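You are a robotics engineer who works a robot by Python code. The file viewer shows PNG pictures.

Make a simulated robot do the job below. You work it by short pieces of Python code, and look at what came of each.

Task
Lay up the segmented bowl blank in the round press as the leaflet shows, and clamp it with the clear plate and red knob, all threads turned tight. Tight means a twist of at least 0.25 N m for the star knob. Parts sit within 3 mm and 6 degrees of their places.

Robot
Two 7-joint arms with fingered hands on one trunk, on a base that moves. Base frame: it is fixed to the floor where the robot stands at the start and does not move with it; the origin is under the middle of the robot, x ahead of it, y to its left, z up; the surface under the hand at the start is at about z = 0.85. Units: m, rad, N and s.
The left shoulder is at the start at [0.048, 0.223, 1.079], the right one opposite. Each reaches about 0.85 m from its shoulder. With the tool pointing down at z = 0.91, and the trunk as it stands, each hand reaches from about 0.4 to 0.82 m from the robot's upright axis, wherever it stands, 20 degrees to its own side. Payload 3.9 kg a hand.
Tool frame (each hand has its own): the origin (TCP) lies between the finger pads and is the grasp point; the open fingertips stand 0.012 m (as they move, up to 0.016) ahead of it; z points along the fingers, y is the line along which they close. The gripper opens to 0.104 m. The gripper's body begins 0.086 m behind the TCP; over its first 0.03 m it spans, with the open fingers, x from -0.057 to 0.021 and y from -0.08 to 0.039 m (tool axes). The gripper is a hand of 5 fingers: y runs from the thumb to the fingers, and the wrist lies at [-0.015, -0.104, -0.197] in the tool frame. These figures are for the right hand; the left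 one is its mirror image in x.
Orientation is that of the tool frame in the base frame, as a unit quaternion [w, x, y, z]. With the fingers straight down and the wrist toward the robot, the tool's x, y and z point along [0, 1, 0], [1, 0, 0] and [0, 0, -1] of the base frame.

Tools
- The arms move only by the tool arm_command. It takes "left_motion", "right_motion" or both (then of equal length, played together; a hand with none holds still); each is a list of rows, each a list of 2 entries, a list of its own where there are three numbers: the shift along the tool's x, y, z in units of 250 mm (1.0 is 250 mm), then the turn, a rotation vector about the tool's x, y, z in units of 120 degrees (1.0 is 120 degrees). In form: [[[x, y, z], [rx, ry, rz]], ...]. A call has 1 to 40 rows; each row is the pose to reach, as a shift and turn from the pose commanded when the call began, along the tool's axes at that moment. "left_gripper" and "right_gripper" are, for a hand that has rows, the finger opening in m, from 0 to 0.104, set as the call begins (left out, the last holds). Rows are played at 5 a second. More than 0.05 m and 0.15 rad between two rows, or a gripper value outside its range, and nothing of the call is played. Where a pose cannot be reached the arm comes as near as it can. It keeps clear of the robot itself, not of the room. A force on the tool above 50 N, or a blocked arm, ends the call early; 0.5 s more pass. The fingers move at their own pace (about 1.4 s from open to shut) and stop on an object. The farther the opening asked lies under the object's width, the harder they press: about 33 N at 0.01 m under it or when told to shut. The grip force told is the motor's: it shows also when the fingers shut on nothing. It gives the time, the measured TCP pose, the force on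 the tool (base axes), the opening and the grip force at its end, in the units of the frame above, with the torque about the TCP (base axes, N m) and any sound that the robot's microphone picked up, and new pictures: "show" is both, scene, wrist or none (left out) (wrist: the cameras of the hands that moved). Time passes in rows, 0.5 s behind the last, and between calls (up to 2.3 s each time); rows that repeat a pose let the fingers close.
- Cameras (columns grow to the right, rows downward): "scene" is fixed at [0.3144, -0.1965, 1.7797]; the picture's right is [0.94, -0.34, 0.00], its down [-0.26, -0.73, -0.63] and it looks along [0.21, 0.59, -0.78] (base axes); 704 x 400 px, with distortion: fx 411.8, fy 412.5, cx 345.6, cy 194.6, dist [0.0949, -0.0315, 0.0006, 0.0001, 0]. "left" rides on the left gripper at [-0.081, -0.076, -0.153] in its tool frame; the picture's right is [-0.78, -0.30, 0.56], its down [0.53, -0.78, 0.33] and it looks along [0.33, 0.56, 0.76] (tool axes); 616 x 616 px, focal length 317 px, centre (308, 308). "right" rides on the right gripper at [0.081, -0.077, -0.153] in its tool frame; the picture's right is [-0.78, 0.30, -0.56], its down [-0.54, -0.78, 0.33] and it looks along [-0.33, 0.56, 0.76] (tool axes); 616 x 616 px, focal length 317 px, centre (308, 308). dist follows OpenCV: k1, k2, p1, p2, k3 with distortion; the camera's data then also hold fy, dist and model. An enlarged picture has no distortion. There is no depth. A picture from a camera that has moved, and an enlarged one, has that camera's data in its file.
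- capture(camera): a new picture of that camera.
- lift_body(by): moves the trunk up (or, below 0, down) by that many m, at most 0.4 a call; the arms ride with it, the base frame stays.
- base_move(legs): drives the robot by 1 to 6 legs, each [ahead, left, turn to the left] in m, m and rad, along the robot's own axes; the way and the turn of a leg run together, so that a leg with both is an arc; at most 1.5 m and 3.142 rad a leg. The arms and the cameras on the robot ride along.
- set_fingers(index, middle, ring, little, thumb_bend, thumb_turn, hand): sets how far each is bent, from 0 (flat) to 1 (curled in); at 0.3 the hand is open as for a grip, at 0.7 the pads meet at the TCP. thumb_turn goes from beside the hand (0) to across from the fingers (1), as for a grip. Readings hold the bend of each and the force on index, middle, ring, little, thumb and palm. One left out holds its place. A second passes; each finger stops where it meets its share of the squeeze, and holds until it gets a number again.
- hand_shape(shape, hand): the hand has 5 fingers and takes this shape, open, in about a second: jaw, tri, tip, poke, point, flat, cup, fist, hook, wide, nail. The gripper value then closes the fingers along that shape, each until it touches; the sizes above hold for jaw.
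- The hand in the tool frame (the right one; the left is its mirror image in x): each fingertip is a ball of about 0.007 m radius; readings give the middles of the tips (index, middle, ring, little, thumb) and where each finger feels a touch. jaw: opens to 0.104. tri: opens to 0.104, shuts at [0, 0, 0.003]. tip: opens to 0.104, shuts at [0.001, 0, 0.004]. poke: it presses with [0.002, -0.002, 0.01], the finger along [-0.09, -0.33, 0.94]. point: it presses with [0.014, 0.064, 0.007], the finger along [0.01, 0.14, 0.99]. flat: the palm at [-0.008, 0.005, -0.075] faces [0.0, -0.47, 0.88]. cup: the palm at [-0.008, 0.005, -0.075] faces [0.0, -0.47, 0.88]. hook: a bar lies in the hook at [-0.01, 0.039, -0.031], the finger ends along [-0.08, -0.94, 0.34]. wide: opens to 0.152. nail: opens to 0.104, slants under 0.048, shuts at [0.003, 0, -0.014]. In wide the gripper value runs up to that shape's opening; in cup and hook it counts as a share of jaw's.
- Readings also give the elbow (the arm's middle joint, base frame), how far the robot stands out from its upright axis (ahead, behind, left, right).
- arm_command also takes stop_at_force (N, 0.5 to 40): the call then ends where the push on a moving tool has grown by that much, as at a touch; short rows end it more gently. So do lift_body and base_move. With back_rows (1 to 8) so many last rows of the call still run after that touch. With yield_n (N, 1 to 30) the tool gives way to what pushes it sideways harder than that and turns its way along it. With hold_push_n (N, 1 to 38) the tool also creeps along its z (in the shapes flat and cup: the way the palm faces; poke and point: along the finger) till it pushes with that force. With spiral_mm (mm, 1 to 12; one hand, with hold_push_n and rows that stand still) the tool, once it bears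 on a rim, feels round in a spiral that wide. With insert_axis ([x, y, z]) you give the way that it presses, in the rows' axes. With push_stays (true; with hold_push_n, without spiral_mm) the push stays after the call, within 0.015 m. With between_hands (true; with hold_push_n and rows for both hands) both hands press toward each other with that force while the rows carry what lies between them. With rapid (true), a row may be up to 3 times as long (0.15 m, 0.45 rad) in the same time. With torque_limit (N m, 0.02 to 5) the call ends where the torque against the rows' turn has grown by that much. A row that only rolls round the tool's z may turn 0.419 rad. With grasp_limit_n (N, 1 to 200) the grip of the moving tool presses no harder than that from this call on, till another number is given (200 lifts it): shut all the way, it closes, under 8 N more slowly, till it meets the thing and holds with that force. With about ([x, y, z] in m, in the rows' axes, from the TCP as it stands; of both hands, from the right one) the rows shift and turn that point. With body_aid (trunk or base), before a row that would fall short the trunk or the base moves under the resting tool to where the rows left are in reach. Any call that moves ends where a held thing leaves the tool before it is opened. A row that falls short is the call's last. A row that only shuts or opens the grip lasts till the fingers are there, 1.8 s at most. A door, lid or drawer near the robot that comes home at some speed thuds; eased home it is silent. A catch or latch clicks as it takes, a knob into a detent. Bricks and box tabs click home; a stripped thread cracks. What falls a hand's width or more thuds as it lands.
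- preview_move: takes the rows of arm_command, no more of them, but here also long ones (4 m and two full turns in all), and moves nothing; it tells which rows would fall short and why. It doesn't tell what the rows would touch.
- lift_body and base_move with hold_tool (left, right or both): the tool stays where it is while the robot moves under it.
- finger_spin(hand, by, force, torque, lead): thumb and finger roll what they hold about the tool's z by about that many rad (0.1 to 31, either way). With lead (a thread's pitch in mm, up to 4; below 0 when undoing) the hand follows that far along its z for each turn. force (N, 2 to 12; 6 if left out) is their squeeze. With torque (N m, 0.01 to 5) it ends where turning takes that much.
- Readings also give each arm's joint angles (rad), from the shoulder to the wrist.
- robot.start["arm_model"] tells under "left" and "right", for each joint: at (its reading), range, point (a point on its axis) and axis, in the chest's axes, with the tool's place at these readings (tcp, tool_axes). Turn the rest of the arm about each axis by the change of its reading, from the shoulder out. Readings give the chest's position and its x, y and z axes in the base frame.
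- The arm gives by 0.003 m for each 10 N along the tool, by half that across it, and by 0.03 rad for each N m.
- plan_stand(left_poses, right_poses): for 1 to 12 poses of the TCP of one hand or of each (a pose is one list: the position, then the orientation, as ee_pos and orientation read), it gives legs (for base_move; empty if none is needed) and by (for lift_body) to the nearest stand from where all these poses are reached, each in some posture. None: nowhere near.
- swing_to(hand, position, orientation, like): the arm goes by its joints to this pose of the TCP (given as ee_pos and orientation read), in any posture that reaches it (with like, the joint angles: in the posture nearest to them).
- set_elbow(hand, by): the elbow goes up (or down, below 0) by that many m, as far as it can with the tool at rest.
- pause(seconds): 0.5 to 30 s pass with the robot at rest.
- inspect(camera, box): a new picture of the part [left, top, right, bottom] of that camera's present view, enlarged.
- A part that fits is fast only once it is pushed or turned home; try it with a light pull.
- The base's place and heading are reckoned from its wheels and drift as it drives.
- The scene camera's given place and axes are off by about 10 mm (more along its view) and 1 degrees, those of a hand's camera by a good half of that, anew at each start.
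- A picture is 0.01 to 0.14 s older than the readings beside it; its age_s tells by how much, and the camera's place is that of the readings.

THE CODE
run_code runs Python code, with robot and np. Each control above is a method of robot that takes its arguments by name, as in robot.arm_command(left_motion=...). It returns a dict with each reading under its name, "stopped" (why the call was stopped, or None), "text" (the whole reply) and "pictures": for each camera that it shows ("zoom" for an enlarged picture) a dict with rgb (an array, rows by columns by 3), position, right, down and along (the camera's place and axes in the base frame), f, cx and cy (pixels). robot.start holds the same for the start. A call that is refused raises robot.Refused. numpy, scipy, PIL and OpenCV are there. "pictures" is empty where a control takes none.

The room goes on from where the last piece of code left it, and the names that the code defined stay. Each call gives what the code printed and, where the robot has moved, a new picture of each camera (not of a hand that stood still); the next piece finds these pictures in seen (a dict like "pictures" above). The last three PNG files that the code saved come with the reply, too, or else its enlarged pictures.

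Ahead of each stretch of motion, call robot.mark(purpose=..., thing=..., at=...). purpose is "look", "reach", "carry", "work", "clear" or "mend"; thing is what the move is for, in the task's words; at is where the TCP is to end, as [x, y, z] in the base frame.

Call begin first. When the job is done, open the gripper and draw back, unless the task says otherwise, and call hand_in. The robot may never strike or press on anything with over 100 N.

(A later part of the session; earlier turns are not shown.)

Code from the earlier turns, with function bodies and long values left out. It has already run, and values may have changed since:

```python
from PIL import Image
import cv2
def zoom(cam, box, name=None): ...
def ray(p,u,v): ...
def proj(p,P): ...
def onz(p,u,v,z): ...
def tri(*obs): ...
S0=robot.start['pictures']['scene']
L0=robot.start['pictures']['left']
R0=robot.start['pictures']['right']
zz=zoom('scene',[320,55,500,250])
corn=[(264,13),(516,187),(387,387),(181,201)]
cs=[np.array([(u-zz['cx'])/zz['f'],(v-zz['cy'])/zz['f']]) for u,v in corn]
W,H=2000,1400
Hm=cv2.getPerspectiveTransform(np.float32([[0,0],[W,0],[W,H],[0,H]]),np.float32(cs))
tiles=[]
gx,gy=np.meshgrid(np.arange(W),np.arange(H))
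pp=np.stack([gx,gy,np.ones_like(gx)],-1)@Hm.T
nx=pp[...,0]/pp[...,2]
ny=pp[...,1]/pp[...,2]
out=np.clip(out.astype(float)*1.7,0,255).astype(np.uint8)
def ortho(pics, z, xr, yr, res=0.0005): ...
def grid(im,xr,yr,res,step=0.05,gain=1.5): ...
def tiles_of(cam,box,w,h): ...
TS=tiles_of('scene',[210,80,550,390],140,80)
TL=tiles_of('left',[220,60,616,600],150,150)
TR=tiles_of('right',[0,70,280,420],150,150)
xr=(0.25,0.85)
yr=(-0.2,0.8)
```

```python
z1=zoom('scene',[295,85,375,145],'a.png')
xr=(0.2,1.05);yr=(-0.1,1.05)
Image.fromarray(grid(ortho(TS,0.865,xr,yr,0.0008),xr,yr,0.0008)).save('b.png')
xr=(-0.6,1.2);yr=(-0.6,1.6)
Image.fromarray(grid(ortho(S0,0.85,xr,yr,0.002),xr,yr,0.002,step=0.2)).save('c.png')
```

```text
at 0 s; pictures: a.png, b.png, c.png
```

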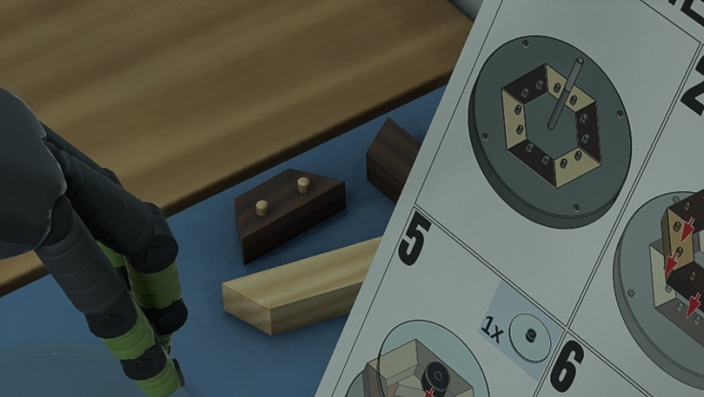

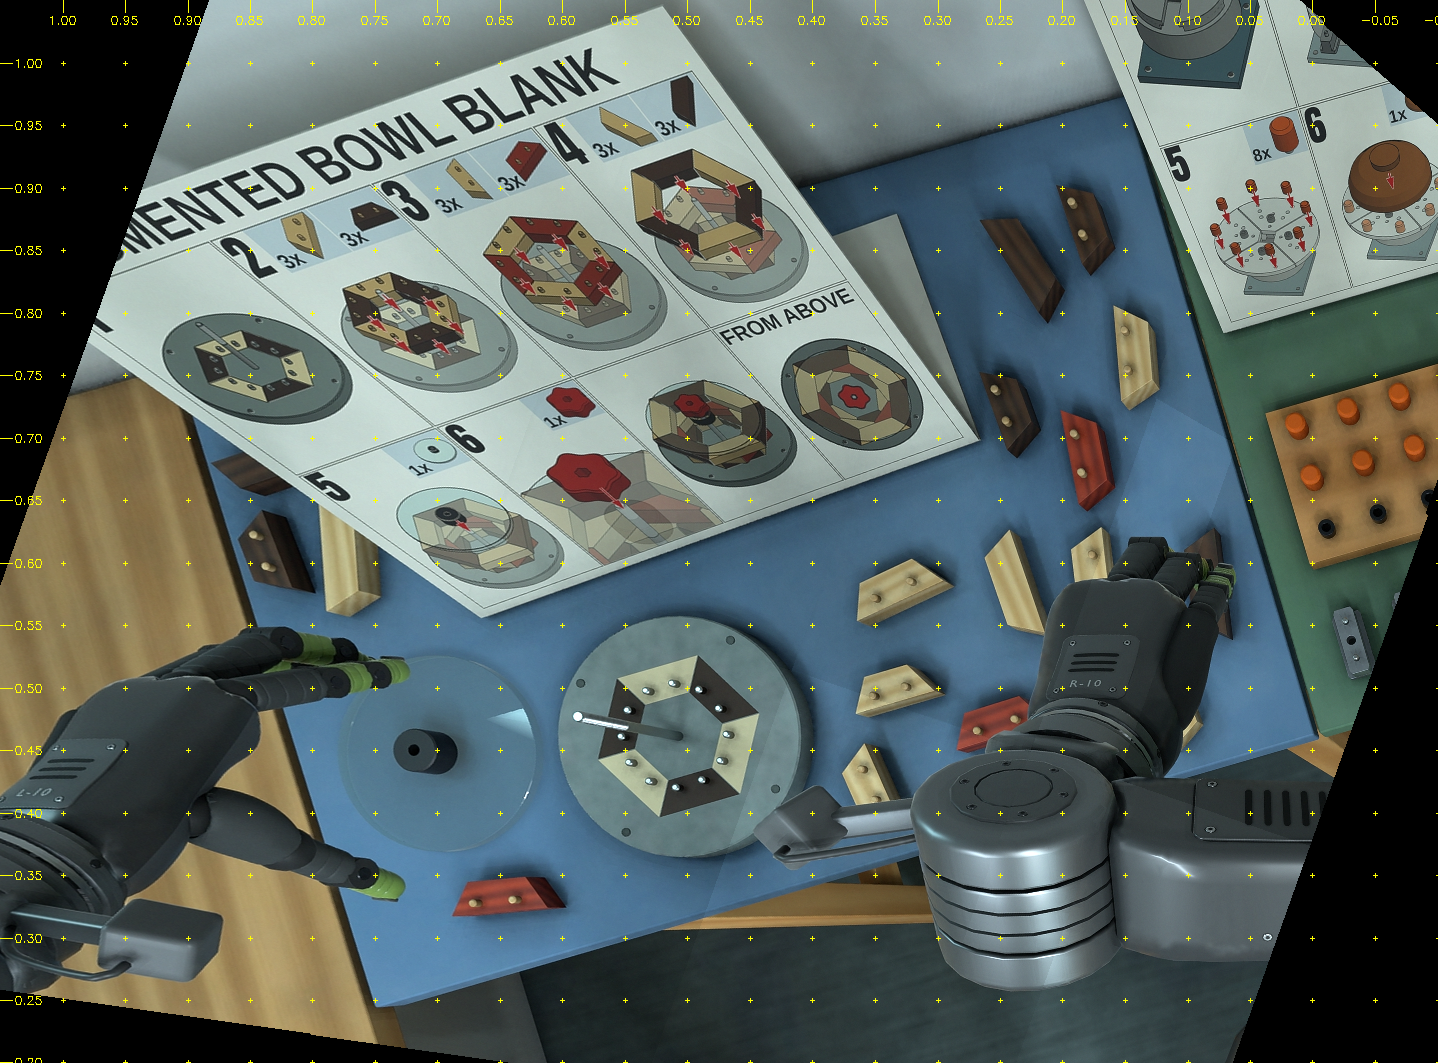

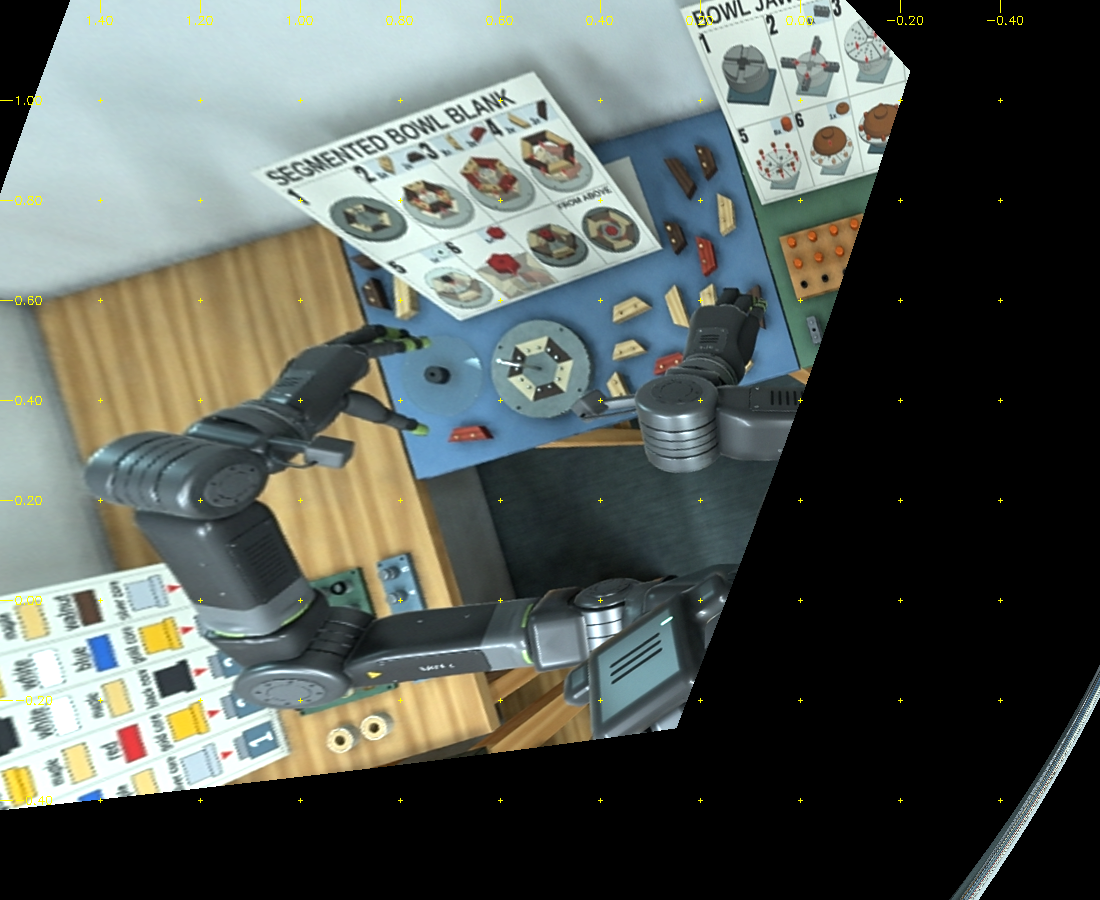

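```python
from scipy.spatial.transform import Rotation as Rot
from scipy.optimize import least_squares
def o2ray(cam,c,r,z=0.865,x1=0.85,y1=0.8,res=0.0006):
    P=np.array([x1-r*res,y1-c*res,z]); uv=proj(cam,P); return (cam,uv[0],uv[1])
cams0={'s':S0,'l':L0,'r':R0}
C0={'Mc1':dict(s=(751,463),l=(808,475)),'Mc2':dict(s=(798,440),l=(855,452),r=(829,433)),
'Mb1':dict(s=(749,593),l=(805,604)),'Mb2':dict(s=(791,581),l=(847,592)),'Ma1':dict(s=(733,691),l=(788,702)),
'R11':dict(s=(886,639),l=(943,650)),'R12':dict(s=(935,624),l=(992,635),r=(963,621)),
'Md1':dict(s=(1039,405),l=(1097,415),r=(1073,401)),'Md2':dict(l=(1103,467),r=(1078,453)),
'R21':dict(s=(1014,243),l=(1075,254),r=(1053,237)),'R22':dict(s=(1024,295),l=(1085,306),r=(1061,289)),
'W11':dict(s=(908,184),l=(971,196),r=(948,175)),'W12':dict(s=(924,227),l=(985,238),r=(962,218)),
'Me1':dict(s=(1082,105),l=(1143,117),r=(1124,98)),'Me2':dict(s=(1086,158),l=(1148,169),r=(1127,151)),
'R31':dict(s=(214,869),l=(277,880)),'R32':dict(s=(267,865),l=(329,875)),
'post':dict(s=(353,621),l=(488,597)),
'sc1':dict(s=(557,520),l=(614,532)),'sc2':dict(s=(357,577),l=(419,590)),'sc3':dict(s=(418,776),l=(475,786)),'sc4':dict(s=(617,718),l=(671,729))}
for k,v in C0.items():
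    P,e=tri(*[o2ray(cams0[c],*uv) for c,uv in v.items()]); print(k,P.round(4),e)
AM=robot.start['arm_model']
def fk(hand,q,full=False):
    m=AM[hand]; R=np.eye(3); t=np.zeros(3); pts=[];axs=[]
    for i in range(7):
        a=np.array(m['axis'][i]);a=a/np.linalg.norm(a);p=np.array(m['point'][i])
        pts.append(R@p+t);axs.append(R@a)
        th=q[i]-m['at'][i];K=np.array([[0,-a[2],a[1]],[a[2],0,-a[0]],[-a[1],a[0],0]])
        Ri=np.eye(3)+np.sin(th)*K+(1-np.cos(th))*K@K
        t=t+R@(p-Ri@p);R=R@Ri
    T=R@np.array(m['tcp'])+t; Rt=R@np.array(m['tool_axes']).T
    if full: return T,Rt,np.array(pts),np.array(axs)
    return T,Rt
for h in('left','right'):
    T,Rt,pts,axs=fk(h,AM[h]['at'],True)
    Cp=np.array(robot.start['chest position']);CA=np.array(robot.start['chest axes']).T
    print(h,Cp+CA@T); print(((pts-T)@Rt).round(3)); print((axs@Rt).round(3))
z=zoom('right',[0,470,160,616],'a.png')
z=zoom('left',[150,200,420,520],'b.png')
z=zoom('scene',[190,60,330,170],'c.png')
```

```text
Mc1 [0.553  0.3212 0.9032] [0.0088, 0.0088]
Mc2 [0.5703 0.2928 0.8973] [0.0099, 0.0093, 0.0064]
Mb1 [0.4789 0.3221 0.9071] [0.0072, 0.0072]
Mb2 [0.486  0.299  0.9056] [0.0072, 0.0072]
Ma1 [0.4235 0.3308 0.9102] [0.006, 0.006]
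R11 [0.4536 0.2459 0.9052] [0.0064, 0.0064]
R12 [0.4649 0.2161 0.9004] [0.0067, 0.0076, 0.0054]
Md1 [0.5897 0.1562 0.8972] [0.0089, 0.008, 0.0049]
Md2 [0.5615 0.1491 0.8883] [0.0045, 0.0045]
R21 [0.6821 0.1684 0.8965] [0.0112, 0.0091, 0.0058]
R22 [0.652  0.1632 0.8975] [0.0105, 0.0091, 0.0053]
W11 [0.7159 0.2275 0.8967] [0.0124, 0.01, 0.0065]
W12 [0.6917 0.2194 0.8966] [0.0115, 0.0096, 0.0062]
Me1 [0.7616 0.1291 0.8949] [0.0121, 0.0094, 0.0059]
Me2 [0.7307 0.127  0.8962] [0.0116, 0.0093, 0.0055]
R31 [0.3239 0.5537 0.9893] [0.0027, 0.0027]
R32 [0.3263 0.5404 0.9737] [0.0027, 0.0027]
post [0.4449 0.462  1.0048] [0.0084, 0.0084]
sc1 [0.5189 0.4277 0.9089] [0.009, 0.009]
sc2 [0.4832 0.5295 0.9213] [0.0101, 0.0101]
sc3 [0.3739 0.4895 0.9364] [0.0051, 0.0051]
sc4 [0.4077 0.3933 0.9155] [0.0058, 0.0058]
left [0.39421152 0.42871398 1.15199128]
[[-0.276 -0.347  0.072]
 [-0.207 -0.347  0.072]
 [-0.113 -0.351  0.043]
 [ 0.103 -0.345 -0.036]
 [ 0.087 -0.267 -0.093]
 [ 0.015 -0.105 -0.197]
 [ 0.015 -0.071 -0.153]]
[[-1.    -0.001 -0.001]
 [-0.001  0.988 -0.151]
 [-0.955  0.044  0.294]
 [ 0.261  0.601  0.755]
 [ 0.35  -0.788  0.506]
 [-0.936 -0.281  0.211]
 [ 0.    -0.602 -0.799]]
right [0.43538568 0.00680501 1.14912545]
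[[-0.162 -0.388  0.07 ]
 [-0.231 -0.388  0.07 ]
 [-0.259 -0.309  0.017]
 [-0.305 -0.124 -0.111]
 [-0.214 -0.107 -0.146]
 [-0.015 -0.104 -0.197]
 [-0.015 -0.071 -0.153]]
[[-1.    -0.    -0.001]
 [-0.001  0.553  0.833]
 [-0.282  0.799 -0.531]
 [-0.195 -0.589 -0.784]
 [ 0.969  0.01  -0.248]
 [ 0.161 -0.788  0.594]
 [ 0.     0.602  0.799]]
at 0 s; pictures: a.png, b.png, c.png
```

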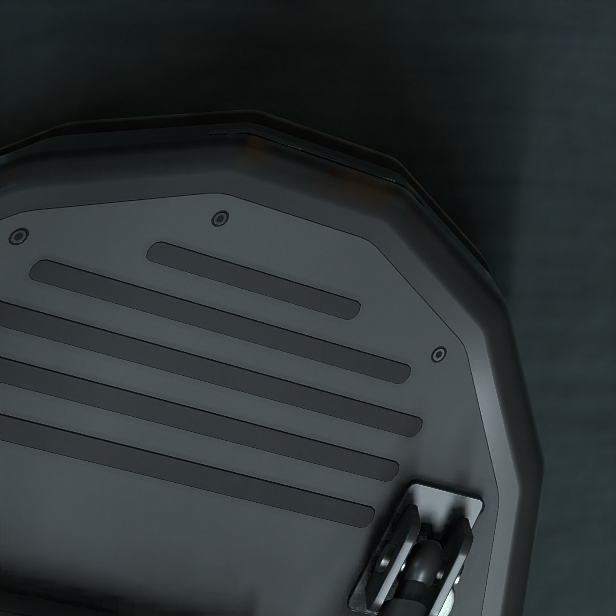

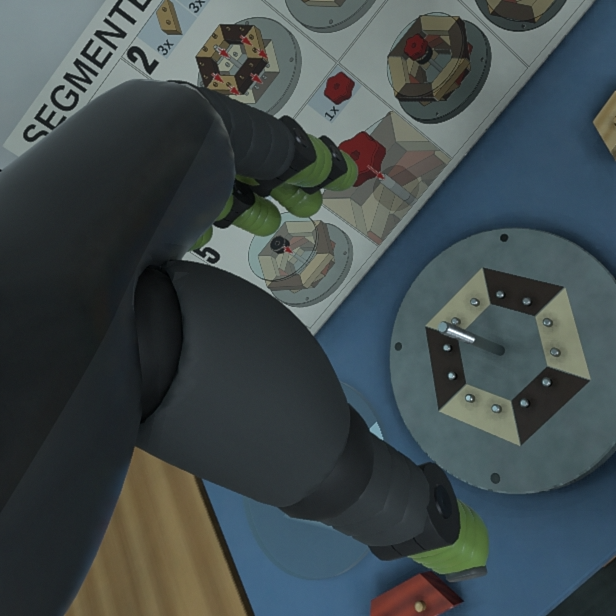

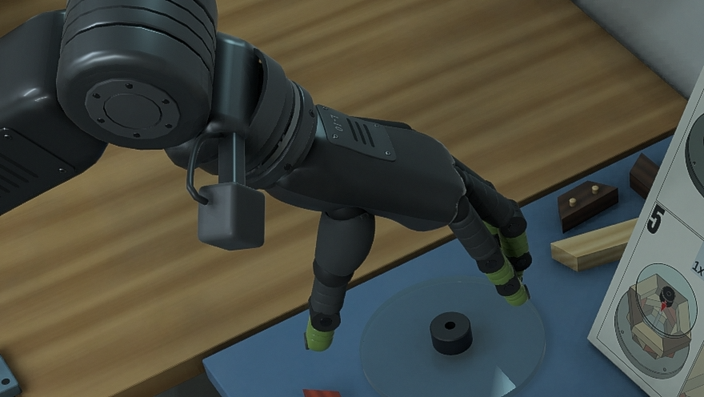

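```python
def quat2R(q): return Rot.from_quat([q[1],q[2],q[3],q[0]]).as_matrix()
def R2quat(R):
    x,y,z,w=Rot.from_matrix(R).as_quat(); return [float(w),float(x),float(y),float(z)]
def pose(r,h): return np.array(r[h+'_ee_pos'],float),quat2R(r[h+'_orientation'])
def tips(r,h):
    p,R=pose(r,h); return np.array(r[h+'_fingertips'])@R.T+p
def draw_tips(pic,T,gain=1.5,rad=0.007):
    im=np.clip(pic['rgb']*gain,0,255).astype(np.uint8).copy()
    for P in T:
        uv=proj(pic,P); d=(P-pic['position'])@pic['along']
        cv2.circle(im,(int(uv[0]),int(uv[1])),int(pic['f']*rad/d),(255,0,0),1); cv2.drawMarker(im,(int(uv[0]),int(uv[1])),(255,0,0),0,6,1)
    return im
st=robot.start
ims=[]
for cam,boxes in (('left',([215,240,325,350],[300,420,410,530])),('right',([305,240,415,350],[215,410,325,520]))):
    row=[]
    for b in boxes:
        z=zoom(cam,b); row.append(draw_tips(z,tips(st,cam)))
    ims.append(np.hstack(row))
Image.fromarray(np.vstack(ims)).save('a.png')
z=zoom('scene',[230,100,330,170]); a=draw_tips(z,tips(st,'left'),2)
z=zoom('scene',[360,285,460,345]); b=draw_tips(z,tips(st,'right'),2)
Image.fromarray(np.vstack([a,b])).save('b.png')
```

```text
at 0 s; pictures: a.png, b.png
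```

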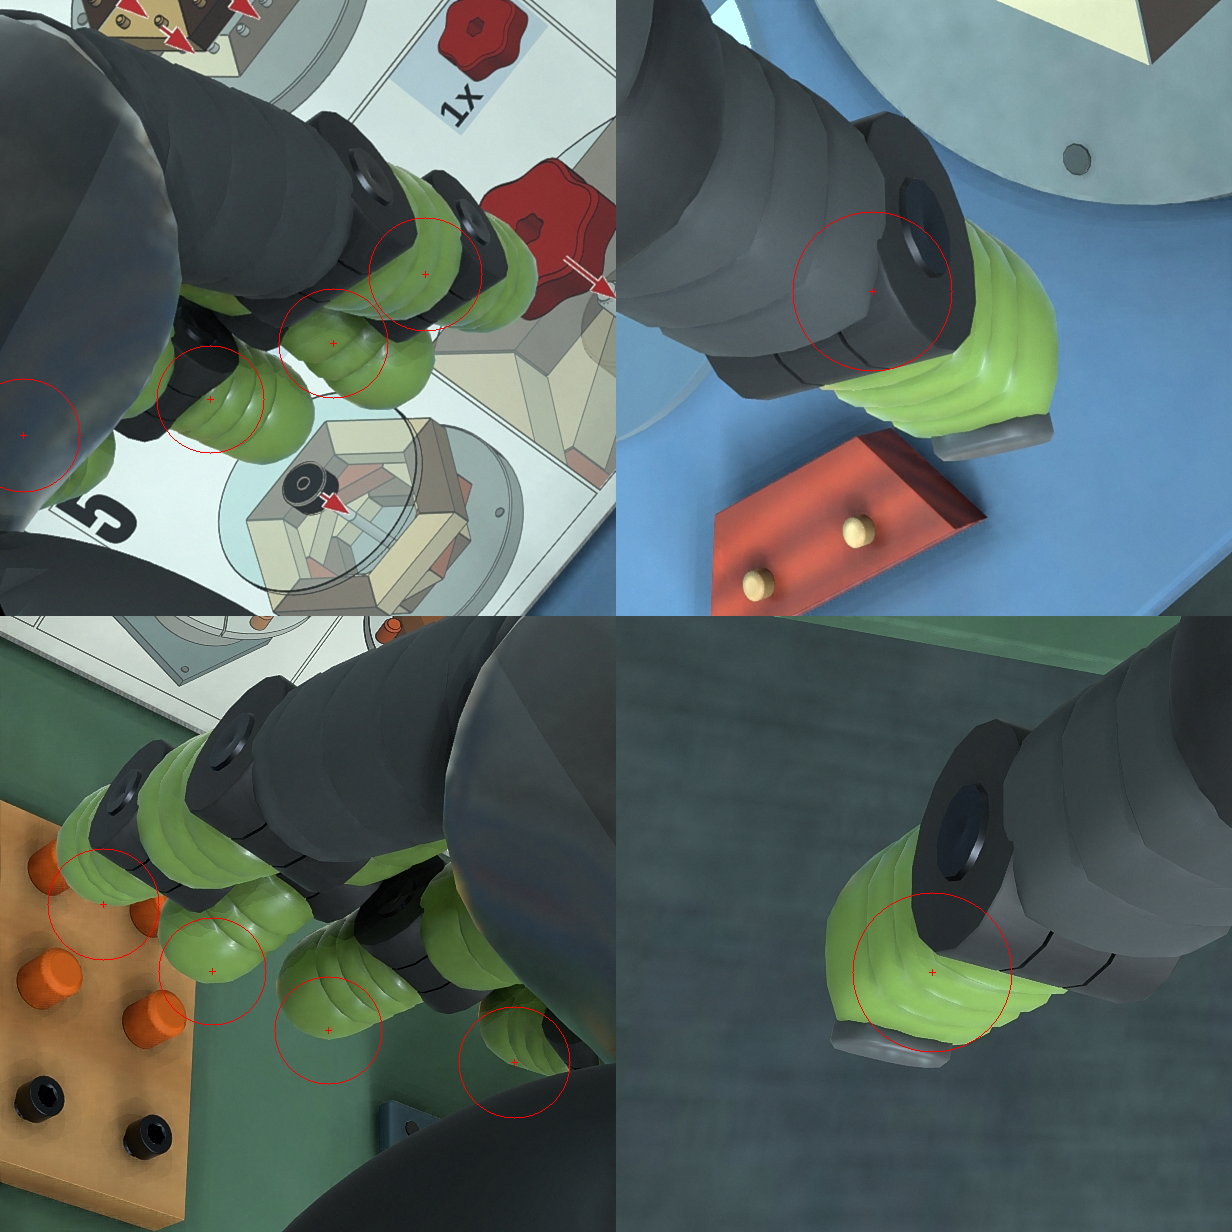

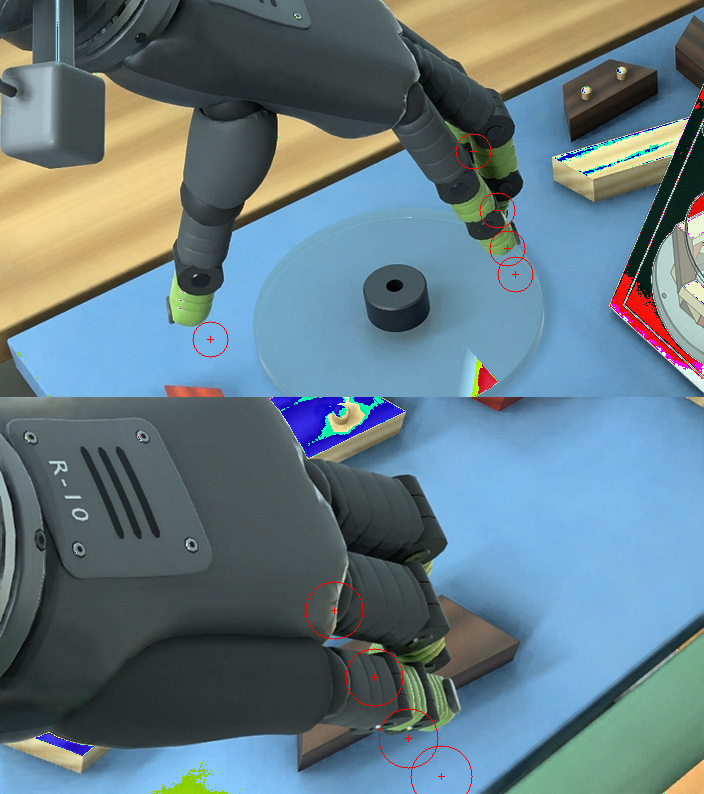

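```python
for uv in [(0,496),(55,488),(95,497),(128,540),(141,580),(139,612)]:
    print(uv,[onz(R0,*uv,z)[:2].round(3) for z in (0.1,0.2,0.3)])
print('legs',onz(R0,115,406,0.0),onz(R0,150,412,0.0))
# leaflet corners from scene
for u,v in corn: 
    print('leaf',[onz(zz,u,v,z).round(3) for z in (0.86,1.0,1.1,1.15)])
o=(zz,516,187);print(tri(o,(L0,307,24)))
print(tri((zz,264,13),(L0,127,277)))
print(tri((zz,387,387),(L0,448,191),(R0,130,170)))
print(tri((zz,181,201),(L0,290,374)))
z=zoom('scene',[0,130,330,400],'a.png')
```

```text
(0, 496) [array([0.204, 0.172]), array([0.217, 0.166]), array([0.23 , 0.159])]
(55, 488) [array([0.254, 0.074]), array([0.263, 0.076]), array([0.272, 0.077])]
(95, 497) [array([ 0.263, -0.028]), array([ 0.271, -0.018]), array([ 0.279, -0.008])]
(128, 540) [array([ 0.194, -0.169]), array([ 0.208, -0.148]), array([ 0.222, -0.126])]
(141, 580) [array([ 0.12 , -0.255]), array([ 0.14 , -0.226]), array([ 0.16 , -0.197])]
(139, 612) [array([ 0.056, -0.289]), array([ 0.081, -0.257]), array([ 0.107, -0.225])]
legs [0.50487128 0.06124462 0.        ] [ 0.53246502 -0.04878464  0.        ]
leaf [array([0.854, 1.082, 0.86 ]), array([0.772, 0.887, 1.   ]), array([0.714, 0.748, 1.1  ]), array([0.684, 0.679, 1.15 ])]
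leaf [array([1.05 , 0.524, 0.86 ]), array([0.938, 0.414, 1.   ]), array([0.858, 0.336, 1.1  ]), array([0.818, 0.297, 1.15 ])]
leaf [array([0.703, 0.268, 0.86 ]), array([0.644, 0.198, 1.   ]), array([0.601, 0.147, 1.1  ]), array([0.58 , 0.122, 1.15 ])]
leaf [array([0.558, 0.668, 0.86 ]), array([0.521, 0.537, 1.   ]), array([0.494, 0.443, 1.1  ]), array([0.481, 0.396, 1.15 ])]
(array([0.82691354, 0.30207722, 1.12530577]), [0.0121, 0.0121])
(array([0.70252727, 0.70939114, 1.11293289]), [0.0123, 0.0123])
(array([0.68857101, 0.25135845, 0.86972122]), [0.0132, 0.0171, 0.009])
(array([0.53159253, 0.60156346, 0.91449942]), [0.0147, 0.0147])
at 0 s; pictures: a.png
```

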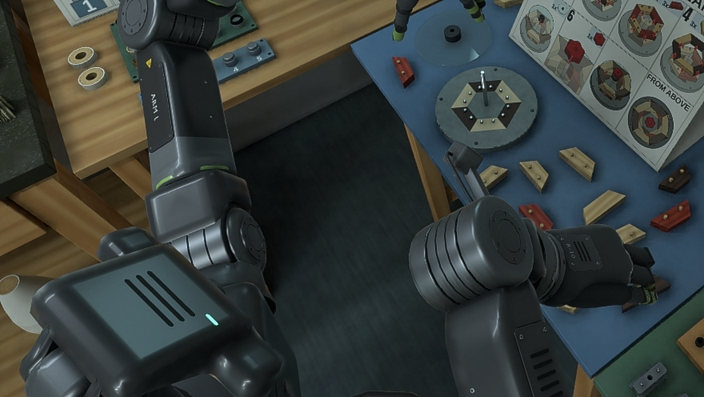

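```python
import time
LIM=np.array(AM['right']['range'])
def Rz(a): c,s=np.cos(a),np.sin(a); return np.array([[c,-s,0],[s,c,0],[0,0,1]])
def Rx(a): c,s=np.cos(a),np.sin(a); return np.array([[1,0,0],[0,c,-s],[0,s,c]])
def Ry(a): c,s=np.cos(a),np.sin(a); return np.array([[c,0,s],[0,1,0],[-s,0,c]])
RDOWN=np.array([[0,1,0],[1,0,0],[0,0,-1.]]).T
def Rtool(psi): return Rz(psi)@RDOWN
def rlog(R): return Rot.from_matrix(R).as_rotvec()
def ik(hand,P,R,q0,it=40,marg=0.05):
    q=np.array(q0,float); lo=LIM[:,0]+marg; hi=LIM[:,1]-marg
    for i in range(it):
        T,Rt,pts,axs=fk(hand,q,True)
        e=np.r_[P-T,0.25*rlog(R@Rt.T)]
        if np.linalg.norm(e)<5e-4: return q,True
        J=np.vstack([np.cross(axs,T-pts).T,0.25*axs.T])
        free=np.ones(7,bool)
        for k in range(3):
            Jf=J*free
            dq=Jf.T@np.linalg.solve(Jf@Jf.T+2e-4*np.eye(6),e)
            b=((q<=lo+1e-6)&(dq<0))|((q>=hi-1e-6)&(dq>0))
            if not b.any(): break
            free&=~b
        m=np.abs(dq).max()
        if m>0.4: dq*=0.4/m
        q=np.clip(q+dq,lo,hi)
    return q,False
Cp0=np.array(st['chest position']);CA0=np.array(st['chest axes']).T
def yawrange(hand,Prel,dz=0,psi0=None):
    sgn=1 if hand=='right' else -1
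    P=CA0.T@(np.array(Prel)-Cp0-[0,0,dz])
    q0=np.array(AM['right']['at']) if hand=='right' else np.array(AM['left']['at'])
    res={}
    p0=sgn*30
    q,ok=ik(hand,P,CA0.T@Rtool(np.radians(p0)),q0,100)
    for d in (1,-1):
        qq=q.copy()
        for a in range(0,200,15):
            qq,ok=ik(hand,P,CA0.T@Rtool(np.radians(p0+d*a)),qq)
            if ok: res[p0+d*a]=qq.copy()
    return res
t=time.time()
for dz in (0,0.1,0.19):
  for Prel in [(0.46,0.085,0.89),(0.52,0.085,0.89),(0.46,0,0.89),(0.74,-0.33,0.86),(0.39,-0.04,0.86),(0.45,-0.3,0.86)]:
    r=yawrange('right',Prel,dz); print(dz,Prel,sorted(r))
print(time.time()-t)
```

```text
0 (0.46, 0.085, 0.89) [-75, -60, -45, -30, -15, 0, 15, 30, 45, 60]
0 (0.52, 0.085, 0.89) [-60, -45, -30, -15, 0, 15, 30, 45, 60]
0 (0.46, 0, 0.89) [-165, -150, -135, -120, -105, -90, -75, -60, -45, -30, -15, 0, 15, 30, 45, 60]
0 (0.74, -0.33, 0.86) [-60, -45, -30, -15, 0]
0 (0.39, -0.04, 0.86) [-165, -150, -135, -120, -105, -90, -75, -60, -45, -30, -15, 0, 15, 30, 45, 60]
0 (0.45, -0.3, 0.86) [-165, -150, -135, -120, -105, -90, -75, -60, -45, -30, -15, 0, 15, 30]
0.1 (0.46, 0.085, 0.89) [-75, -60, -45, -30, -15, 0, 15, 30, 45, 60]
0.1 (0.52, 0.085, 0.89) [-60, -45, -30, -15, 0, 15, 30, 45, 60]
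0.1 (0.46, 0, 0.89) [-165, -150, -135, -120, -105, -90, -75, -60, -45, -30, -15, 0, 15, 30, 45, 60]
0.1 (0.74, -0.33, 0.86) [-45, -30, -15, 0]
0.1 (0.39, -0.04, 0.86) [-165, -150, -135, -120, -105, -90, -75, -60, -45, -30, -15, 0, 15, 30, 45, 60, 75]
0.1 (0.45, -0.3, 0.86) [-165, -150, -135, -120, -105, -90, -75, -60, -45, -30, -15, 0, 15, 30]
0.19 (0.46, 0.085, 0.89) [-75, -60, -45, -30, -15, 0, 15, 30, 45, 60]
0.19 (0.52, 0.085, 0.89) [-60, -45, -30, -15, 0, 15, 30, 45, 60]
0.19 (0.46, 0, 0.89) [-165, -150, -135, -120, -105, -90, -75, -60, -45, -30, -15, 0, 15, 30, 45, 60]
0.19 (0.74, -0.33, 0.86) [-15]
0.19 (0.39, -0.04, 0.86) [-165, -150, -135, -120, -105, -90, -75, -60, -45, -30, -15, 0, 15, 30, 45, 60, 75]
0.19 (0.45, -0.3, 0.86) [-165, -150, -135, -120, -105, -90, -75, -60, -45, -30, -15, 0, 15, 30]
12.838464975357056
at 0 s; pictures: none, as the robot has not moved
```

```python
def yawrange2(hand,Prel,q0,p0=0,dz=0,verbose=False):
    P=CA0.T@(np.array(Prel)-Cp0-[0,0,dz])
    res={}
    q,ok=ik(hand,P,CA0.T@Rtool(np.radians(p0)),q0,100)
    for d in (1,-1):
        qq=q.copy()
        for a in range(0,220,15):
            qq,ok=ik(hand,P,CA0.T@Rtool(np.radians(p0+d*a)),qq)
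            if ok: res[p0+d*a]=qq.copy()
    if verbose:
        for a in sorted(res)[::2]:
            T,Rt,pts,axs=fk(hand,res[a],True); print('   ',a,res[a].round(2),'elbow',(Cp0+CA0@pts[3]).round(2))
    return res
qR=np.array(AM['right']['at']); qRf=qR.copy(); qRf[4]+=np.pi; qRf[5]*=-1; qRf[6]+=np.pi
qL=np.array(AM['left']['at'])
for Prel in [(0.46,0.085,0.89),(0.52,0.085,0.89),(0.74,-0.33,0.86),(0.39,-0.04,0.86),(0.45,-0.3,0.86),(0.6,-0.25,0.86)]:
    r=yawrange2('right',Prel,qRf,verbose=Prel[0]==0.46); print('Rflip',Prel,sorted(r))
for Prel in [(0.46,0.085,0.89),(0.52,0.085,0.89),(0.73,0.36,0.86),(0.385,0.255,0.86),(0.39,-0.04,0.86),(0.52,-0.1,0.86)]:
    r=yawrange2('left',Prel,qL,verbose=Prel[0]==0.46); print('L',Prel,sorted(r))
```

```text
-75 [ 1.92 -0.3  -1.82  1.15  1.62 -1.96  2.68] elbow [ 0.35 -0.11  1.14]
    -45 [ 1.86 -0.16 -1.71  1.46  1.3  -1.89  2.34] elbow [ 0.36 -0.15  1.13]
    -15 [ 1.9  -0.01 -1.74  1.7   1.15 -1.64  1.98] elbow [ 0.37 -0.2   1.14]
    15 [ 1.9   0.15 -1.74  1.84  1.07 -1.32  1.54] elbow [ 0.37 -0.25  1.14]
    45 [ 1.88  0.28 -1.74  1.83  1.19 -0.97  0.94] elbow [ 0.36 -0.3   1.13]
    75 [ 1.82  0.32 -1.7   1.69  1.64 -0.83  0.06] elbow [ 0.36 -0.31  1.11]
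    105 [ 1.71  0.25 -1.56  1.44  2.   -1.08 -0.75] elbow [ 0.37 -0.29  1.08]
    135 [ 1.67  0.08 -1.49  1.12  2.14 -1.46 -1.33] elbow [ 0.38 -0.23  1.07]
    165 [ 1.69 -0.14 -1.51  0.8   2.13 -1.82 -1.85] elbow [ 0.37 -0.16  1.08]
Rflip (0.46, 0.085, 0.89) [-75, -60, -45, -30, -15, 0, 15, 30, 45, 60, 75, 90, 105, 120, 135, 150, 165, 180]
Rflip (0.52, 0.085, 0.89) [-60, -45, -30, -15, 0, 15, 30, 45, 60, 75, 90, 105, 120, 135, 150]
Rflip (0.74, -0.33, 0.86) [-60, -45, -30, -15, 0, 15]
Rflip (0.39, -0.04, 0.86) [-105, -90, -60, -45, -30, -15, 0, 15, 30, 45, 60, 75, 90, 105, 120, 135, 150, 165, 180, 195, 210]
Rflip (0.45, -0.3, 0.86) [-120, -105, -90, -75, -60, -45, -30, -15, 0, 15, 30, 45, 60, 75, 90, 105, 120, 135, 150, 165, 180, 195, 210]
Rflip (0.6, -0.25, 0.86) [-135, -120, -105, -90, -75, -60, -45, -30, -15, 0, 15, 30, 45, 60, 75, 90, 105, 120]
    -105 [-1.09  2.5   1.09  1.66  2.46 -0.96 -1.19] elbow [0.31 0.4  1.16]
    -75 [-1.1   2.37  1.16  1.89  1.98 -0.72 -0.38] elbow [0.28 0.44 1.15]
    -45 [-1.09  2.35  1.18  2.09  1.34 -0.77  0.65] elbow [0.28 0.44 1.16]
    -15 [-1.1   2.46  1.22  2.17  1.05 -1.12  1.4 ] elbow [0.3  0.41 1.16]
L (0.46, 0.085, 0.89) [-105, -90, -75, -60, -45, -30, -15]
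L (0.52, 0.085, 0.89) [-75, -60, -45, -30]
L (0.73, 0.36, 0.86) []
L (0.385, 0.255, 0.86) [-210, -195, -180, -165, -150, -135, -120, -105, -90, -75, -60, -45, -30, -15, 45, 60, 75, 90]
L (0.39, -0.04, 0.86) []
L (0.52, -0.1, 0.86) []
at 0 s; pictures: none, as the robot has not moved
```

```python
def P7(P,R): return [float(x) for x in P]+R2quat(R)
for x in (0.6,0.66,0.70,0.74,0.78):
    R=Rtool(np.radians(90))@Ry(np.radians(0))
    r=robot.plan_stand(right_poses=[P7([x,-0.3,0.865],R)])
    print(x,r['text'])
def rows_to(p0,R0_,poses):
    out=[]
    for P,R in poses:
        out.append([[float(a) for a in R0_.T@(np.array(P)-p0)/0.25],[float(a) for a in rlog(R0_.T@R)/np.radians(120)]])
    return out
p,R=pose(st,'right')
for x in (0.66,0.72,0.78):
    r=robot.preview_move(right_motion=rows_to(p,R,[([x,-0.3,0.865],Rtool(np.radians(60)))])); print(x,r['text'])
```

```text
0.6 legs: [[0.075, -0.075, 0.0]]
by: 0.0
0.66 legs: [[0.15, -0.075, 0.0]]
by: 0.0
0.7 legs: [[0.15, -0.075, 0.0]]
by: -0.1
0.74 legs: [[0.225, -0.075, 0.0]]
by: 0.0
0.78 legs: [[0.225, -0.075, 0.0]]
by: -0.1
0.66 right hand would fall short: row 1 (row 1: joint 7 at its end (1 is at the shoulder); short by 0.174 m and 0.401 rad; another posture of the arm reaches the last pose; with body_aid the robot looks for a place from which the rows are in reach)
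right fingertips at the last pose, as now bent (base frame): [[0.683, -0.248, 0.863], [0.698, -0.255, 0.862], [0.713, -0.264, 0.866], [0.725, -0.273, 0.885], [0.63, -0.352, 0.864]]
0.72 right hand would fall short: row 1 (row 1: joint 7 at its end (1 is at the shoulder); short by 0.204 m and 0.436 rad; the last pose is in reach with the trunk moved by -0.1 m; with body_aid the robot looks for a place from which the rows are in reach)
right fingertips at the last pose, as now bent (base frame): [[0.743, -0.247, 0.863], [0.758, -0.255, 0.862], [0.773, -0.264, 0.866], [0.785, -0.273, 0.885], [0.69, -0.352, 0.864]]
0.78 right hand would fall short: row 1 (row 1: joint 7 at its end (1 is at the shoulder); short by 0.237 m and 0.471 rad; no clear posture reaches the last pose from here; it does with the base 0.1 m ahead and 0.0 to the left and the trunk moved by -0.15; with body_aid the robot looks for a place from which the rows are in reach)
right fingertips at the last pose, as now bent (base frame): [[0.803, -0.247, 0.863], [0.818, -0.255, 0.862], [0.833, -0.263, 0.866], [0.845, -0.273, 0.885], [0.75, -0.352, 0.864]]
at 0 s; pictures: scene
```

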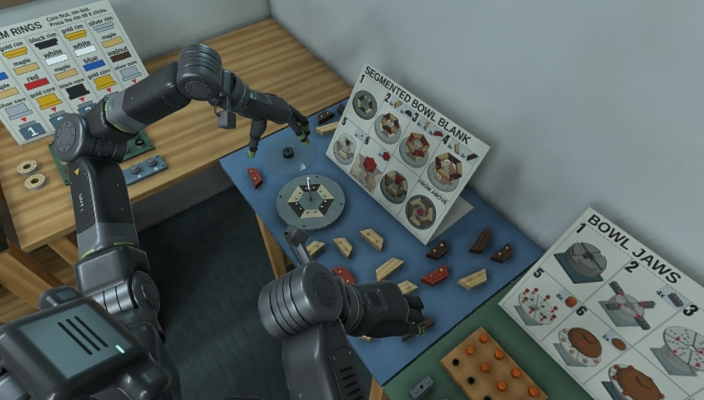

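```python
src=r'''
import numpy as np, cv2
from scipy.spatial.transform import Rotation as Rot
from scipy.optimize import least_squares
from scipy.ndimage import map_coordinates, gaussian_filter
T30=np.tan(np.pi/6)
def rv2R(v):
    return cv2.Rodrigues(np.asarray(v,float).reshape(3,1))[0]
def campose(meta,PAR):
    """corrected camera (position, 3x3 with columns right,down,along) in the world frame"""
    c=PAR['cam_'+meta['cam']]
    R=meta['R']; p=meta['p']+R@c[3:6]; R=R@rv2R(c[:3])
    k=meta.get('shot')
    if k is not None and ('shot_%d'%k) in PAR:
        c=PAR['shot_%d'%k]; p=p+c[3:6]; R=rv2R(c[:3])@R
    if meta['cam']!='scene':
        s=PAR['stand_%d'%meta['stand']]
        Z=Rz(s[2]); p=Z@(p-PIV)+PIV+np.array([s[0],s[1],0]); R=Z@R
    return p,R
PIV=np.array([0.45,0.47,0.0])
def fixed(pic,PAR_=None):
    p,R=campose(pic['meta'],PAR if PAR_ is None else PAR_)
    d=dict(pic); d.update(position=p,right=R[:,0],down=R[:,1],along=R[:,2]); return d
def wrap(pic,cam,stand,shot=None):
    R=np.array([pic['right'],pic['down'],pic['along']],float).T
    u,s,vt=np.linalg.svd(R); R=u@vt
    d=dict(pic); d['meta']=dict(cam=cam,stand=stand,shot=shot,R=R,p=np.array(pic['position'],float)); return d
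def seg_local(dim,h):
    Lh,w=dim[0],dim[1]
    # x along the length, y toward the short (inner) side, z up from the bottom
    lo=Lh+w/2*T30; li=Lh-w/2*T30
    b=np.array([[-lo,-w/2],[lo,-w/2],[li,w/2],[-li,w/2]])
    return np.vstack([np.c_[b,np.full(4,h)],np.c_[b,np.zeros(4)]])
def segRT(name,PAR):
    o=OBJ[name]; v=PAR['o_'+name]
    if o.get('held') is not None:
        return rv2R(v[3:6])@o['R0'], v[:3]
    z=PAR['table'][0] if o['level']<0 else PAR['press'][3]+o['level']*PAR['h'][0]
    return Rz(v[2]-np.pi/2), np.array([v[0],v[1],z])
def lines_of(name,PAR,campos,ids=None):
    """dict id -> (A,B) in the world frame"""
    o=OBJ[name]; L={}
    if o['type']=='seg':
        R,t=segRT(name,PAR); dim=PAR['dim%d'%o['ring']]; h=PAR['h'][0]
        V=seg_local(dim,h)@R.T+t; c=V.mean(0); up=R[:,2]
        vis=[]
        for i in range(4):
            j=(i+1)%4; n=np.cross(V[j]-V[i],up); n/=np.linalg.norm(n)
            d=campos-V[i]; vis.append(n@d/np.linalg.norm(d))
        for i in range(4):
            j=(i+1)%4
            if ids is not None or not (0<vis[i]<0.12): L['t%d'%i]=(V[i],V[j])
            if ids is not None or vis[i]>0.2: L['b%d'%i]=(V[4+i],V[4+j])
            if ids is not None or (max(vis[i],vis[i-1])>0.15 and min(abs(vis[i]),abs(vis[i-1]))>0.0): L['v%d'%i]=(V[i],V[4+i])
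    elif o['type']=='press':
        x,y,a,z=PAR['press']; ai,ao,Rp,rpost,hpost=PAR['pdim']
        for i in range(6):
            a0=a+np.pi/3*i-np.pi/6; a1=a0+np.pi/3
            u0=np.array([np.cos(a0),np.sin(a0),0])/np.cos(np.pi/6); u1=np.array([np.cos(a1),np.sin(a1),0])/np.cos(np.pi/6); c=np.array([x,y,z])
            L['o%d'%i]=(c+ao*u0,c+ao*u1); L['i%d'%i]=(c+ai*u0,c+ai*u1); L['r%d'%i]=(c+ai*u0,c+ao*u0)
        d=campos[:2]-np.array([x,y]); d/=np.linalg.norm(d); s=np.array([-d[1],d[0],0])
        for sg in (1,-1):
            L['p%d'%sg]=(c+sg*rpost*s+[0,0,0.005],c+sg*rpost*s+[0,0,hpost-0.004])
    if ids is not None: return {k:L[k] for k in ids}
    return L
def lin(rgb): return (rgb.astype(np.float32)/255.)
def prep(pic,sig=1.0):
    if '_sm' not in pic: pic['_sm']=cv2.GaussianBlur(lin(pic['rgb']),(0,0),sig)
    return pic['_sm']
def find_line(pic,a,b,rng,mask=None,minc=0.008,trim=0.1,slope=None):
    im=prep(pic); H,W=im.shape[:2]
    Ln=np.linalg.norm(b-a)
    if Ln<12: return None
    t=(b-a)/Ln; n=np.array([-t[1],t[0]])
    N=int(np.clip(Ln/3,6,50)); s=np.linspace(trim,1-trim,N)
    pts=a+np.outer(s*Ln,t)
    ok=(pts[:,0]>rng+2)&(pts[:,0]<W-rng-3)&(pts[:,1]>rng+2)&(pts[:,1]<H-rng-3)
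    if mask is not None:
        ok&=mask(pts,s)
    if ok.sum()<5: return None
    pts=pts[ok]; s=s[ok]; N=len(s)
    ks=np.arange(-rng-1,rng+1.01,0.5)
    Q=(pts[:,None,:]+ks[None,:,None]*n).astype(np.float32)
    pr=cv2.remap(im,Q[...,0],Q[...,1],cv2.INTER_LINEAR)
    G=(pr[:,2:]-pr[:,:-2]); kk=ks[1:-1]
    sn=(s-s.mean())/(s.max()-s.min()+1e-9)
    best=None; sl=slope if slope is not None else min(rng,max(2,0.12*Ln))
    for d in np.arange(-sl,sl+0.01,0.5):
        sh=np.round(d*sn*2).astype(int)
        idx=np.clip(np.arange(len(kk))[None,:]+sh[:,None],0,len(kk)-1)
        Gs=G[np.arange(N)[:,None],idx]
        sc=np.linalg.norm(np.median(Gs,0),axis=1)
        scw=sc*np.exp(-0.5*(kk/(0.9*rng))**2)
        j=int(np.argmax(scw))
        if best is None or scw[j]>best[0]: best=(scw[j],sc[j],idx[:,j],np.median(Gs[:,j],0))
    if best[1]<minc: return None
    cdir=best[3]/np.linalg.norm(best[3]); g=G@cdir
    offs=[];good=[]
    for i in range(N):
        j=best[2][i]; lo=max(j-4,1); hi=min(j+5,len(kk)-1)
        if hi<=lo: offs.append(0);good.append(False);continue
        m=lo+int(np.argmax(g[i,lo:hi])); y0,y1,y2=g[i,m-1],g[i,m],g[i,m+1]
        den=y0-2*y1+y2
        good.append(y1>0.45*best[1] and y1>=y0 and y1>=y2 and den<0)
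        offs.append(kk[m]+(0.25*(y0-y2)/den if den<0 else 0))
    offs=np.array(offs);good=np.array(good)
    if good.sum()<max(4,0.4*N): return None
    g0=good.copy()
    for it in range(3):
        c=np.polyfit(s[good],offs[good],1); r=offs-np.polyval(c,s)
        good=g0&(np.abs(r)<max(0.5,2.5*np.median(np.abs(r[good]))*1.48))
        if good.sum()<4: return None
    rms=np.sqrt(np.mean(r[good]**2))
    if rms>1.0: return None
    ss=np.array([s[good].min(),s[good].max()])
    m=a+np.outer(ss*Ln,t)+np.outer(np.polyval(c,ss),n)
    return dict(uv=m,con=float(best[1]),rms=float(rms),n=int(good.sum()),span=float((ss[1]-ss[0])*Ln))
def measure(pic,name,rng,skip=(),only=None,occ=None,**kw):
    fp=fixed(pic); out=[]
    for k,(A,B) in lines_of(name,PAR,fp['position']).items():
        if k in skip or (only is not None and k not in only): continue
        if min((A-fp['position'])@fp['along'],(B-fp['position'])@fp['along'])<0.02: continue
        a,b=proj(fp,A),proj(fp,B)
        mask=None
        if occ is not None:
            da=(A-fp['position'])@fp['along']; db=(B-fp['position'])@fp['along']
            mask=lambda pts,s,A=A,B=B,da=da,db=db: ~occ(fp,A+np.outer(s*da/(s*da+(1-s)*db),B-A),name)
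        r=find_line(pic,a,b,rng,mask=mask,**kw)
        if r is not None:
            r['id']=k; r['xy']=(r['uv']-[pic['cx'],pic['cy']])/pic['f']; out.append(r)
    return dict(kind='lines',name=name,meta=pic['meta'],f=pic['f'],lines=out,pic=pic)
def resid(m,PAR):
    p,R=campose(m['meta'],PAR)
    if m['kind']=='lines':
        if not m['lines']: return np.zeros(0)
        L=lines_of(m['name'],PAR,p,[l['id'] for l in m['lines']])
        A=np.array([L[l['id']][0] for l in m['lines']]);B=np.array([L[l['id']][1] for l in m['lines']])
        A=(A-p)@R;B=(B-p)@R
        n=np.cross(A,B); n/=np.linalg.norm(n[:,:2],axis=1)[:,None]
        xy=np.array([l['xy'] for l in m['lines']])
        r=(xy*n[:,None,:2]).sum(2)+n[:,2:3]
        w=np.array([min(1,l['span']/60.)**0.5*(0.5 if l['id'][0]=='b' else 1) for l in m['lines']])
        d=0.5*(A[:,2]+B[:,2])
        sig=np.sqrt((0.5/m['f'])**2+(0.00012/d)**2)
        return (r*(w/sig)[:,None]).ravel()*m.get('w',1)
    if m['kind']=='pt':
        P=m['fn'](PAR); c=(P-p)@R
        return (c[:2]/c[2]-m['xy'])/m['sig']
def ptmeas(pic,uv,fn,deps,sigpx=1.0):
    o,d=ray(pic,*uv); c=d@np.array([pic['right'],pic['down'],pic['along']]).T
    return dict(kind='pt',meta=pic['meta'],xy=c[:2]/c[2],fn=fn,deps=deps,sig=sigpx/pic['f'])
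def deps_of(m):
    me=m['meta']; d=['cam_'+me['cam'],'shot_%s'%me['shot']]
    if me['cam']!='scene': d.append('stand_%d'%me['stand'])
    if m['kind']=='pt': return d+list(m['deps'])
    o=OBJ[m['name']]
    if o['type']=='press': return d+['press','pdim']
    return d+['o_'+m['name'],'table','press','h','dim%d'%o['ring']]
def solve(ms,free,iters=6,verbose=False,cauchy=2.5):
    free=[k for k in free if k in PAR]
    off={};n=0
    for k in free: off[k]=n; n+=len(PAR[k])
    for it in range(iters):
        H=np.zeros((n,n)); g=np.zeros(n); allr=[]
        for m in ms:
            r=resid(m,PAR)
            if len(r)==0: continue
            allr.append(r)
            ks=[k for k in dict.fromkeys(deps_of(m)) if k in off]
            if not ks: continue
            idx=[];J=[]
            for k in ks:
                for i in range(len(PAR[k])):
                    old=PAR[k][i]; PAR[k][i]=old+1e-6
                    J.append((resid(m,PAR)-r)/1e-6); PAR[k][i]=old; idx.append(off[k]+i)
            J=np.array(J).T
            c=cauchy*(1+max(0,iters-it-3)*2)
            w=1/(1+(r/c)**2)
            H[np.ix_(idx,idx)]+=J.T@(J*w[:,None]); g[idx]+=J.T@(w*r)
        for k in free:
            sl=slice(off[k],off[k]+len(PAR[k]))
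            if k in PRI: mu,sg=PRI[k]
            else: mu,sg=PAR[k],np.ones(len(PAR[k]))*0.1
            H[sl,sl]+=np.diag(1/np.asarray(sg,float)**2); g[sl]+=(PAR[k]-mu)/np.asarray(sg,float)**2
        dx=-np.linalg.solve(H,g)
        for k in free: PAR[k]=PAR[k]+dx[off[k]:off[k]+len(PAR[k])]
    C=np.linalg.inv(H); sd=np.sqrt(np.diag(C))
    SD.update({k:sd[off[k]:off[k]+len(PAR[k])] for k in free})
    r=np.concatenate(allr)
    if verbose: print('n',len(r),'median|r|',np.median(np.abs(r)).round(2),'frac>3',np.mean(np.abs(r)>3).round(2))
    return r
def bright(rgb,gain=1.4): return np.clip(rgb.astype(np.float32)*gain,0,255).astype(np.uint8)
def overlay(pic,names,ms=(),gain=1.4):
    im=bright(pic['rgb'],gain).copy(); fp=fixed(pic)
    def I(u): return tuple(int(round(x*16)) for x in np.clip(u,-5000,5000))
    for nm in names:
        for k,(A,B) in lines_of(nm,PAR,fp['position']).items():
            cv2.line(im,I(proj(fp,A)),I(proj(fp,B)),(0,255,255),1,cv2.LINE_AA,4)
    for m in ms:
        if m['kind']=='lines' and m['pic'] is pic:
            for l in m['lines']:
                for u in l['uv']: cv2.circle(im,I(u),40,(255,0,255),1,cv2.LINE_AA,4)
    return im
def sheet(ims,name,cols=3,size=None):
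    if size: ims=[cv2.resize(i,(size,int(size*i.shape[0]/i.shape[1])),interpolation=cv2.INTER_AREA) for i in ims]
    h=max(i.shape[0] for i in ims);w=max(i.shape[1] for i in ims);rows=(len(ims)+cols-1)//cols
    S=np.zeros((rows*h,min(cols,len(ims))*w,3),np.uint8)
    for k,i in enumerate(ims): S[k//cols*h:k//cols*h+i.shape[0],k%cols*w:k%cols*w+i.shape[1]]=i
    Image.fromarray(S).save(name)
'''
exec(src)
PAR={};PRI={};SD={};OBJ={}
for c,(sr,stt) in dict(left=(0.01,0.006),right=(0.01,0.006),scene=(0.017,0.012)).items():
    PAR['cam_'+c]=np.zeros(6);PRI['cam_'+c]=(np.zeros(6),[sr]*3+[stt]*3)
PAR['stand_0']=np.zeros(3); STAND=0
W0={'s':wrap(S0,'scene',0),'l':wrap(L0,'left',0),'r':wrap(R0,'right',0)}
MS0=[]
for k,v in C0.items():
    P,e=tri(*[o2ray(cams0[c],*uv) for c,uv in v.items()])
    grp='zpeg' if k[0] in 'MRW' else ('zsc' if k[0]=='s' else 'zpost')
    PAR['pt_'+k]=P[:2].copy(); PAR[grp]=np.array([0.88 if grp!='zpost' else 0.97])
    for c,uv in v.items():
        _,u,w=o2ray(cams0[c],*uv)
        MS0.append(ptmeas(W0[c],(u,w),lambda PAR,k=k,grp=grp:np.r_[PAR['pt_'+k],PAR[grp]],['pt_'+k,grp],0.4))
def unz(box,u,v,Wd=616): s=(box[2]-box[0])/Wd; return (box[0]+u*s,box[1]+v*s)
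TL_=tips(st,'left');TR_=tips(st,'right')
TIPM=[]
for c,box,uv,P in [('l',[215,240,325,350],(485,275),TL_[0]),('l',[215,240,325,350],(383,355),TL_[1]),('l',[215,240,325,350],(260,408),TL_[2]),('l',[300,420,410,530],(365,345),TL_[4]),
                   ('r',[305,240,415,350],(110,235),TR_[0]),('r',[305,240,415,350],(213,314),TR_[1]),('r',[305,240,415,350],(330,369),TR_[2]),('r',[215,410,325,520],(289,345),TR_[4])]:
    TIPM.append(ptmeas(W0[c],unz(box,*uv),lambda PAR,P=P:P,[],2.5))
zs=wrap(zoom('scene',[230,100,330,170]),'scene',0)
for uv,P in [((192,308),TL_[4]),((500,238),TL_[0])]: TIPM.append(ptmeas(zs,uv,lambda PAR,P=P:P,[],4))
zs=wrap(zoom('scene',[360,285,460,345]),'scene',0)
TIPM.append(ptmeas(zs,(428,305),lambda PAR,P=TR_[3]:P,[],8))
r=solve(MS0+TIPM,[k for k in PAR if k!='stand_0'],10,True)
for k in ('cam_left','cam_right','cam_scene','zpeg','zsc','zpost'): print(k,PAR[k].round(4),SD[k].round(4))
print([resid(m,PAR).round(1) for m in TIPM])
```

```text
n 128 median|r| 0.24 frac>3 0.0
cam_left [ 0.003  -0.0031  0.011  -0.0066 -0.0005  0.0056] [0.0033 0.0044 0.0031 0.0012 0.0012 0.0017]
cam_right [ 0.0006 -0.0095 -0.0052  0.0023  0.005   0.006 ] [0.0045 0.0047 0.0032 0.0012 0.0014 0.0017]
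cam_scene [-0.0159  0.0052  0.0146  0.0014  0.0013 -0.0058] [0.0043 0.0048 0.0033 0.0042 0.004  0.0035]
zpeg [0.8694] [0.003]
zsc [0.8668] [0.0035]
zpost [0.9619] [0.0035]
[array([-0.2,  0.5]), array([ 0.3, -0.1]), array([0.1, 0.3]), array([-0.4, -0.6]), array([-0.4,  0.7]), array([0.2, 0.2]), array([0.4, 0.6]), array([ 0.3, -0.9]), array([ 0.4, -0.3]), array([-0.8, -0.1]), array([-0.2,  0.2])]
at 0 s; pictures: 081_zoom.png, 082_zoom.png
```

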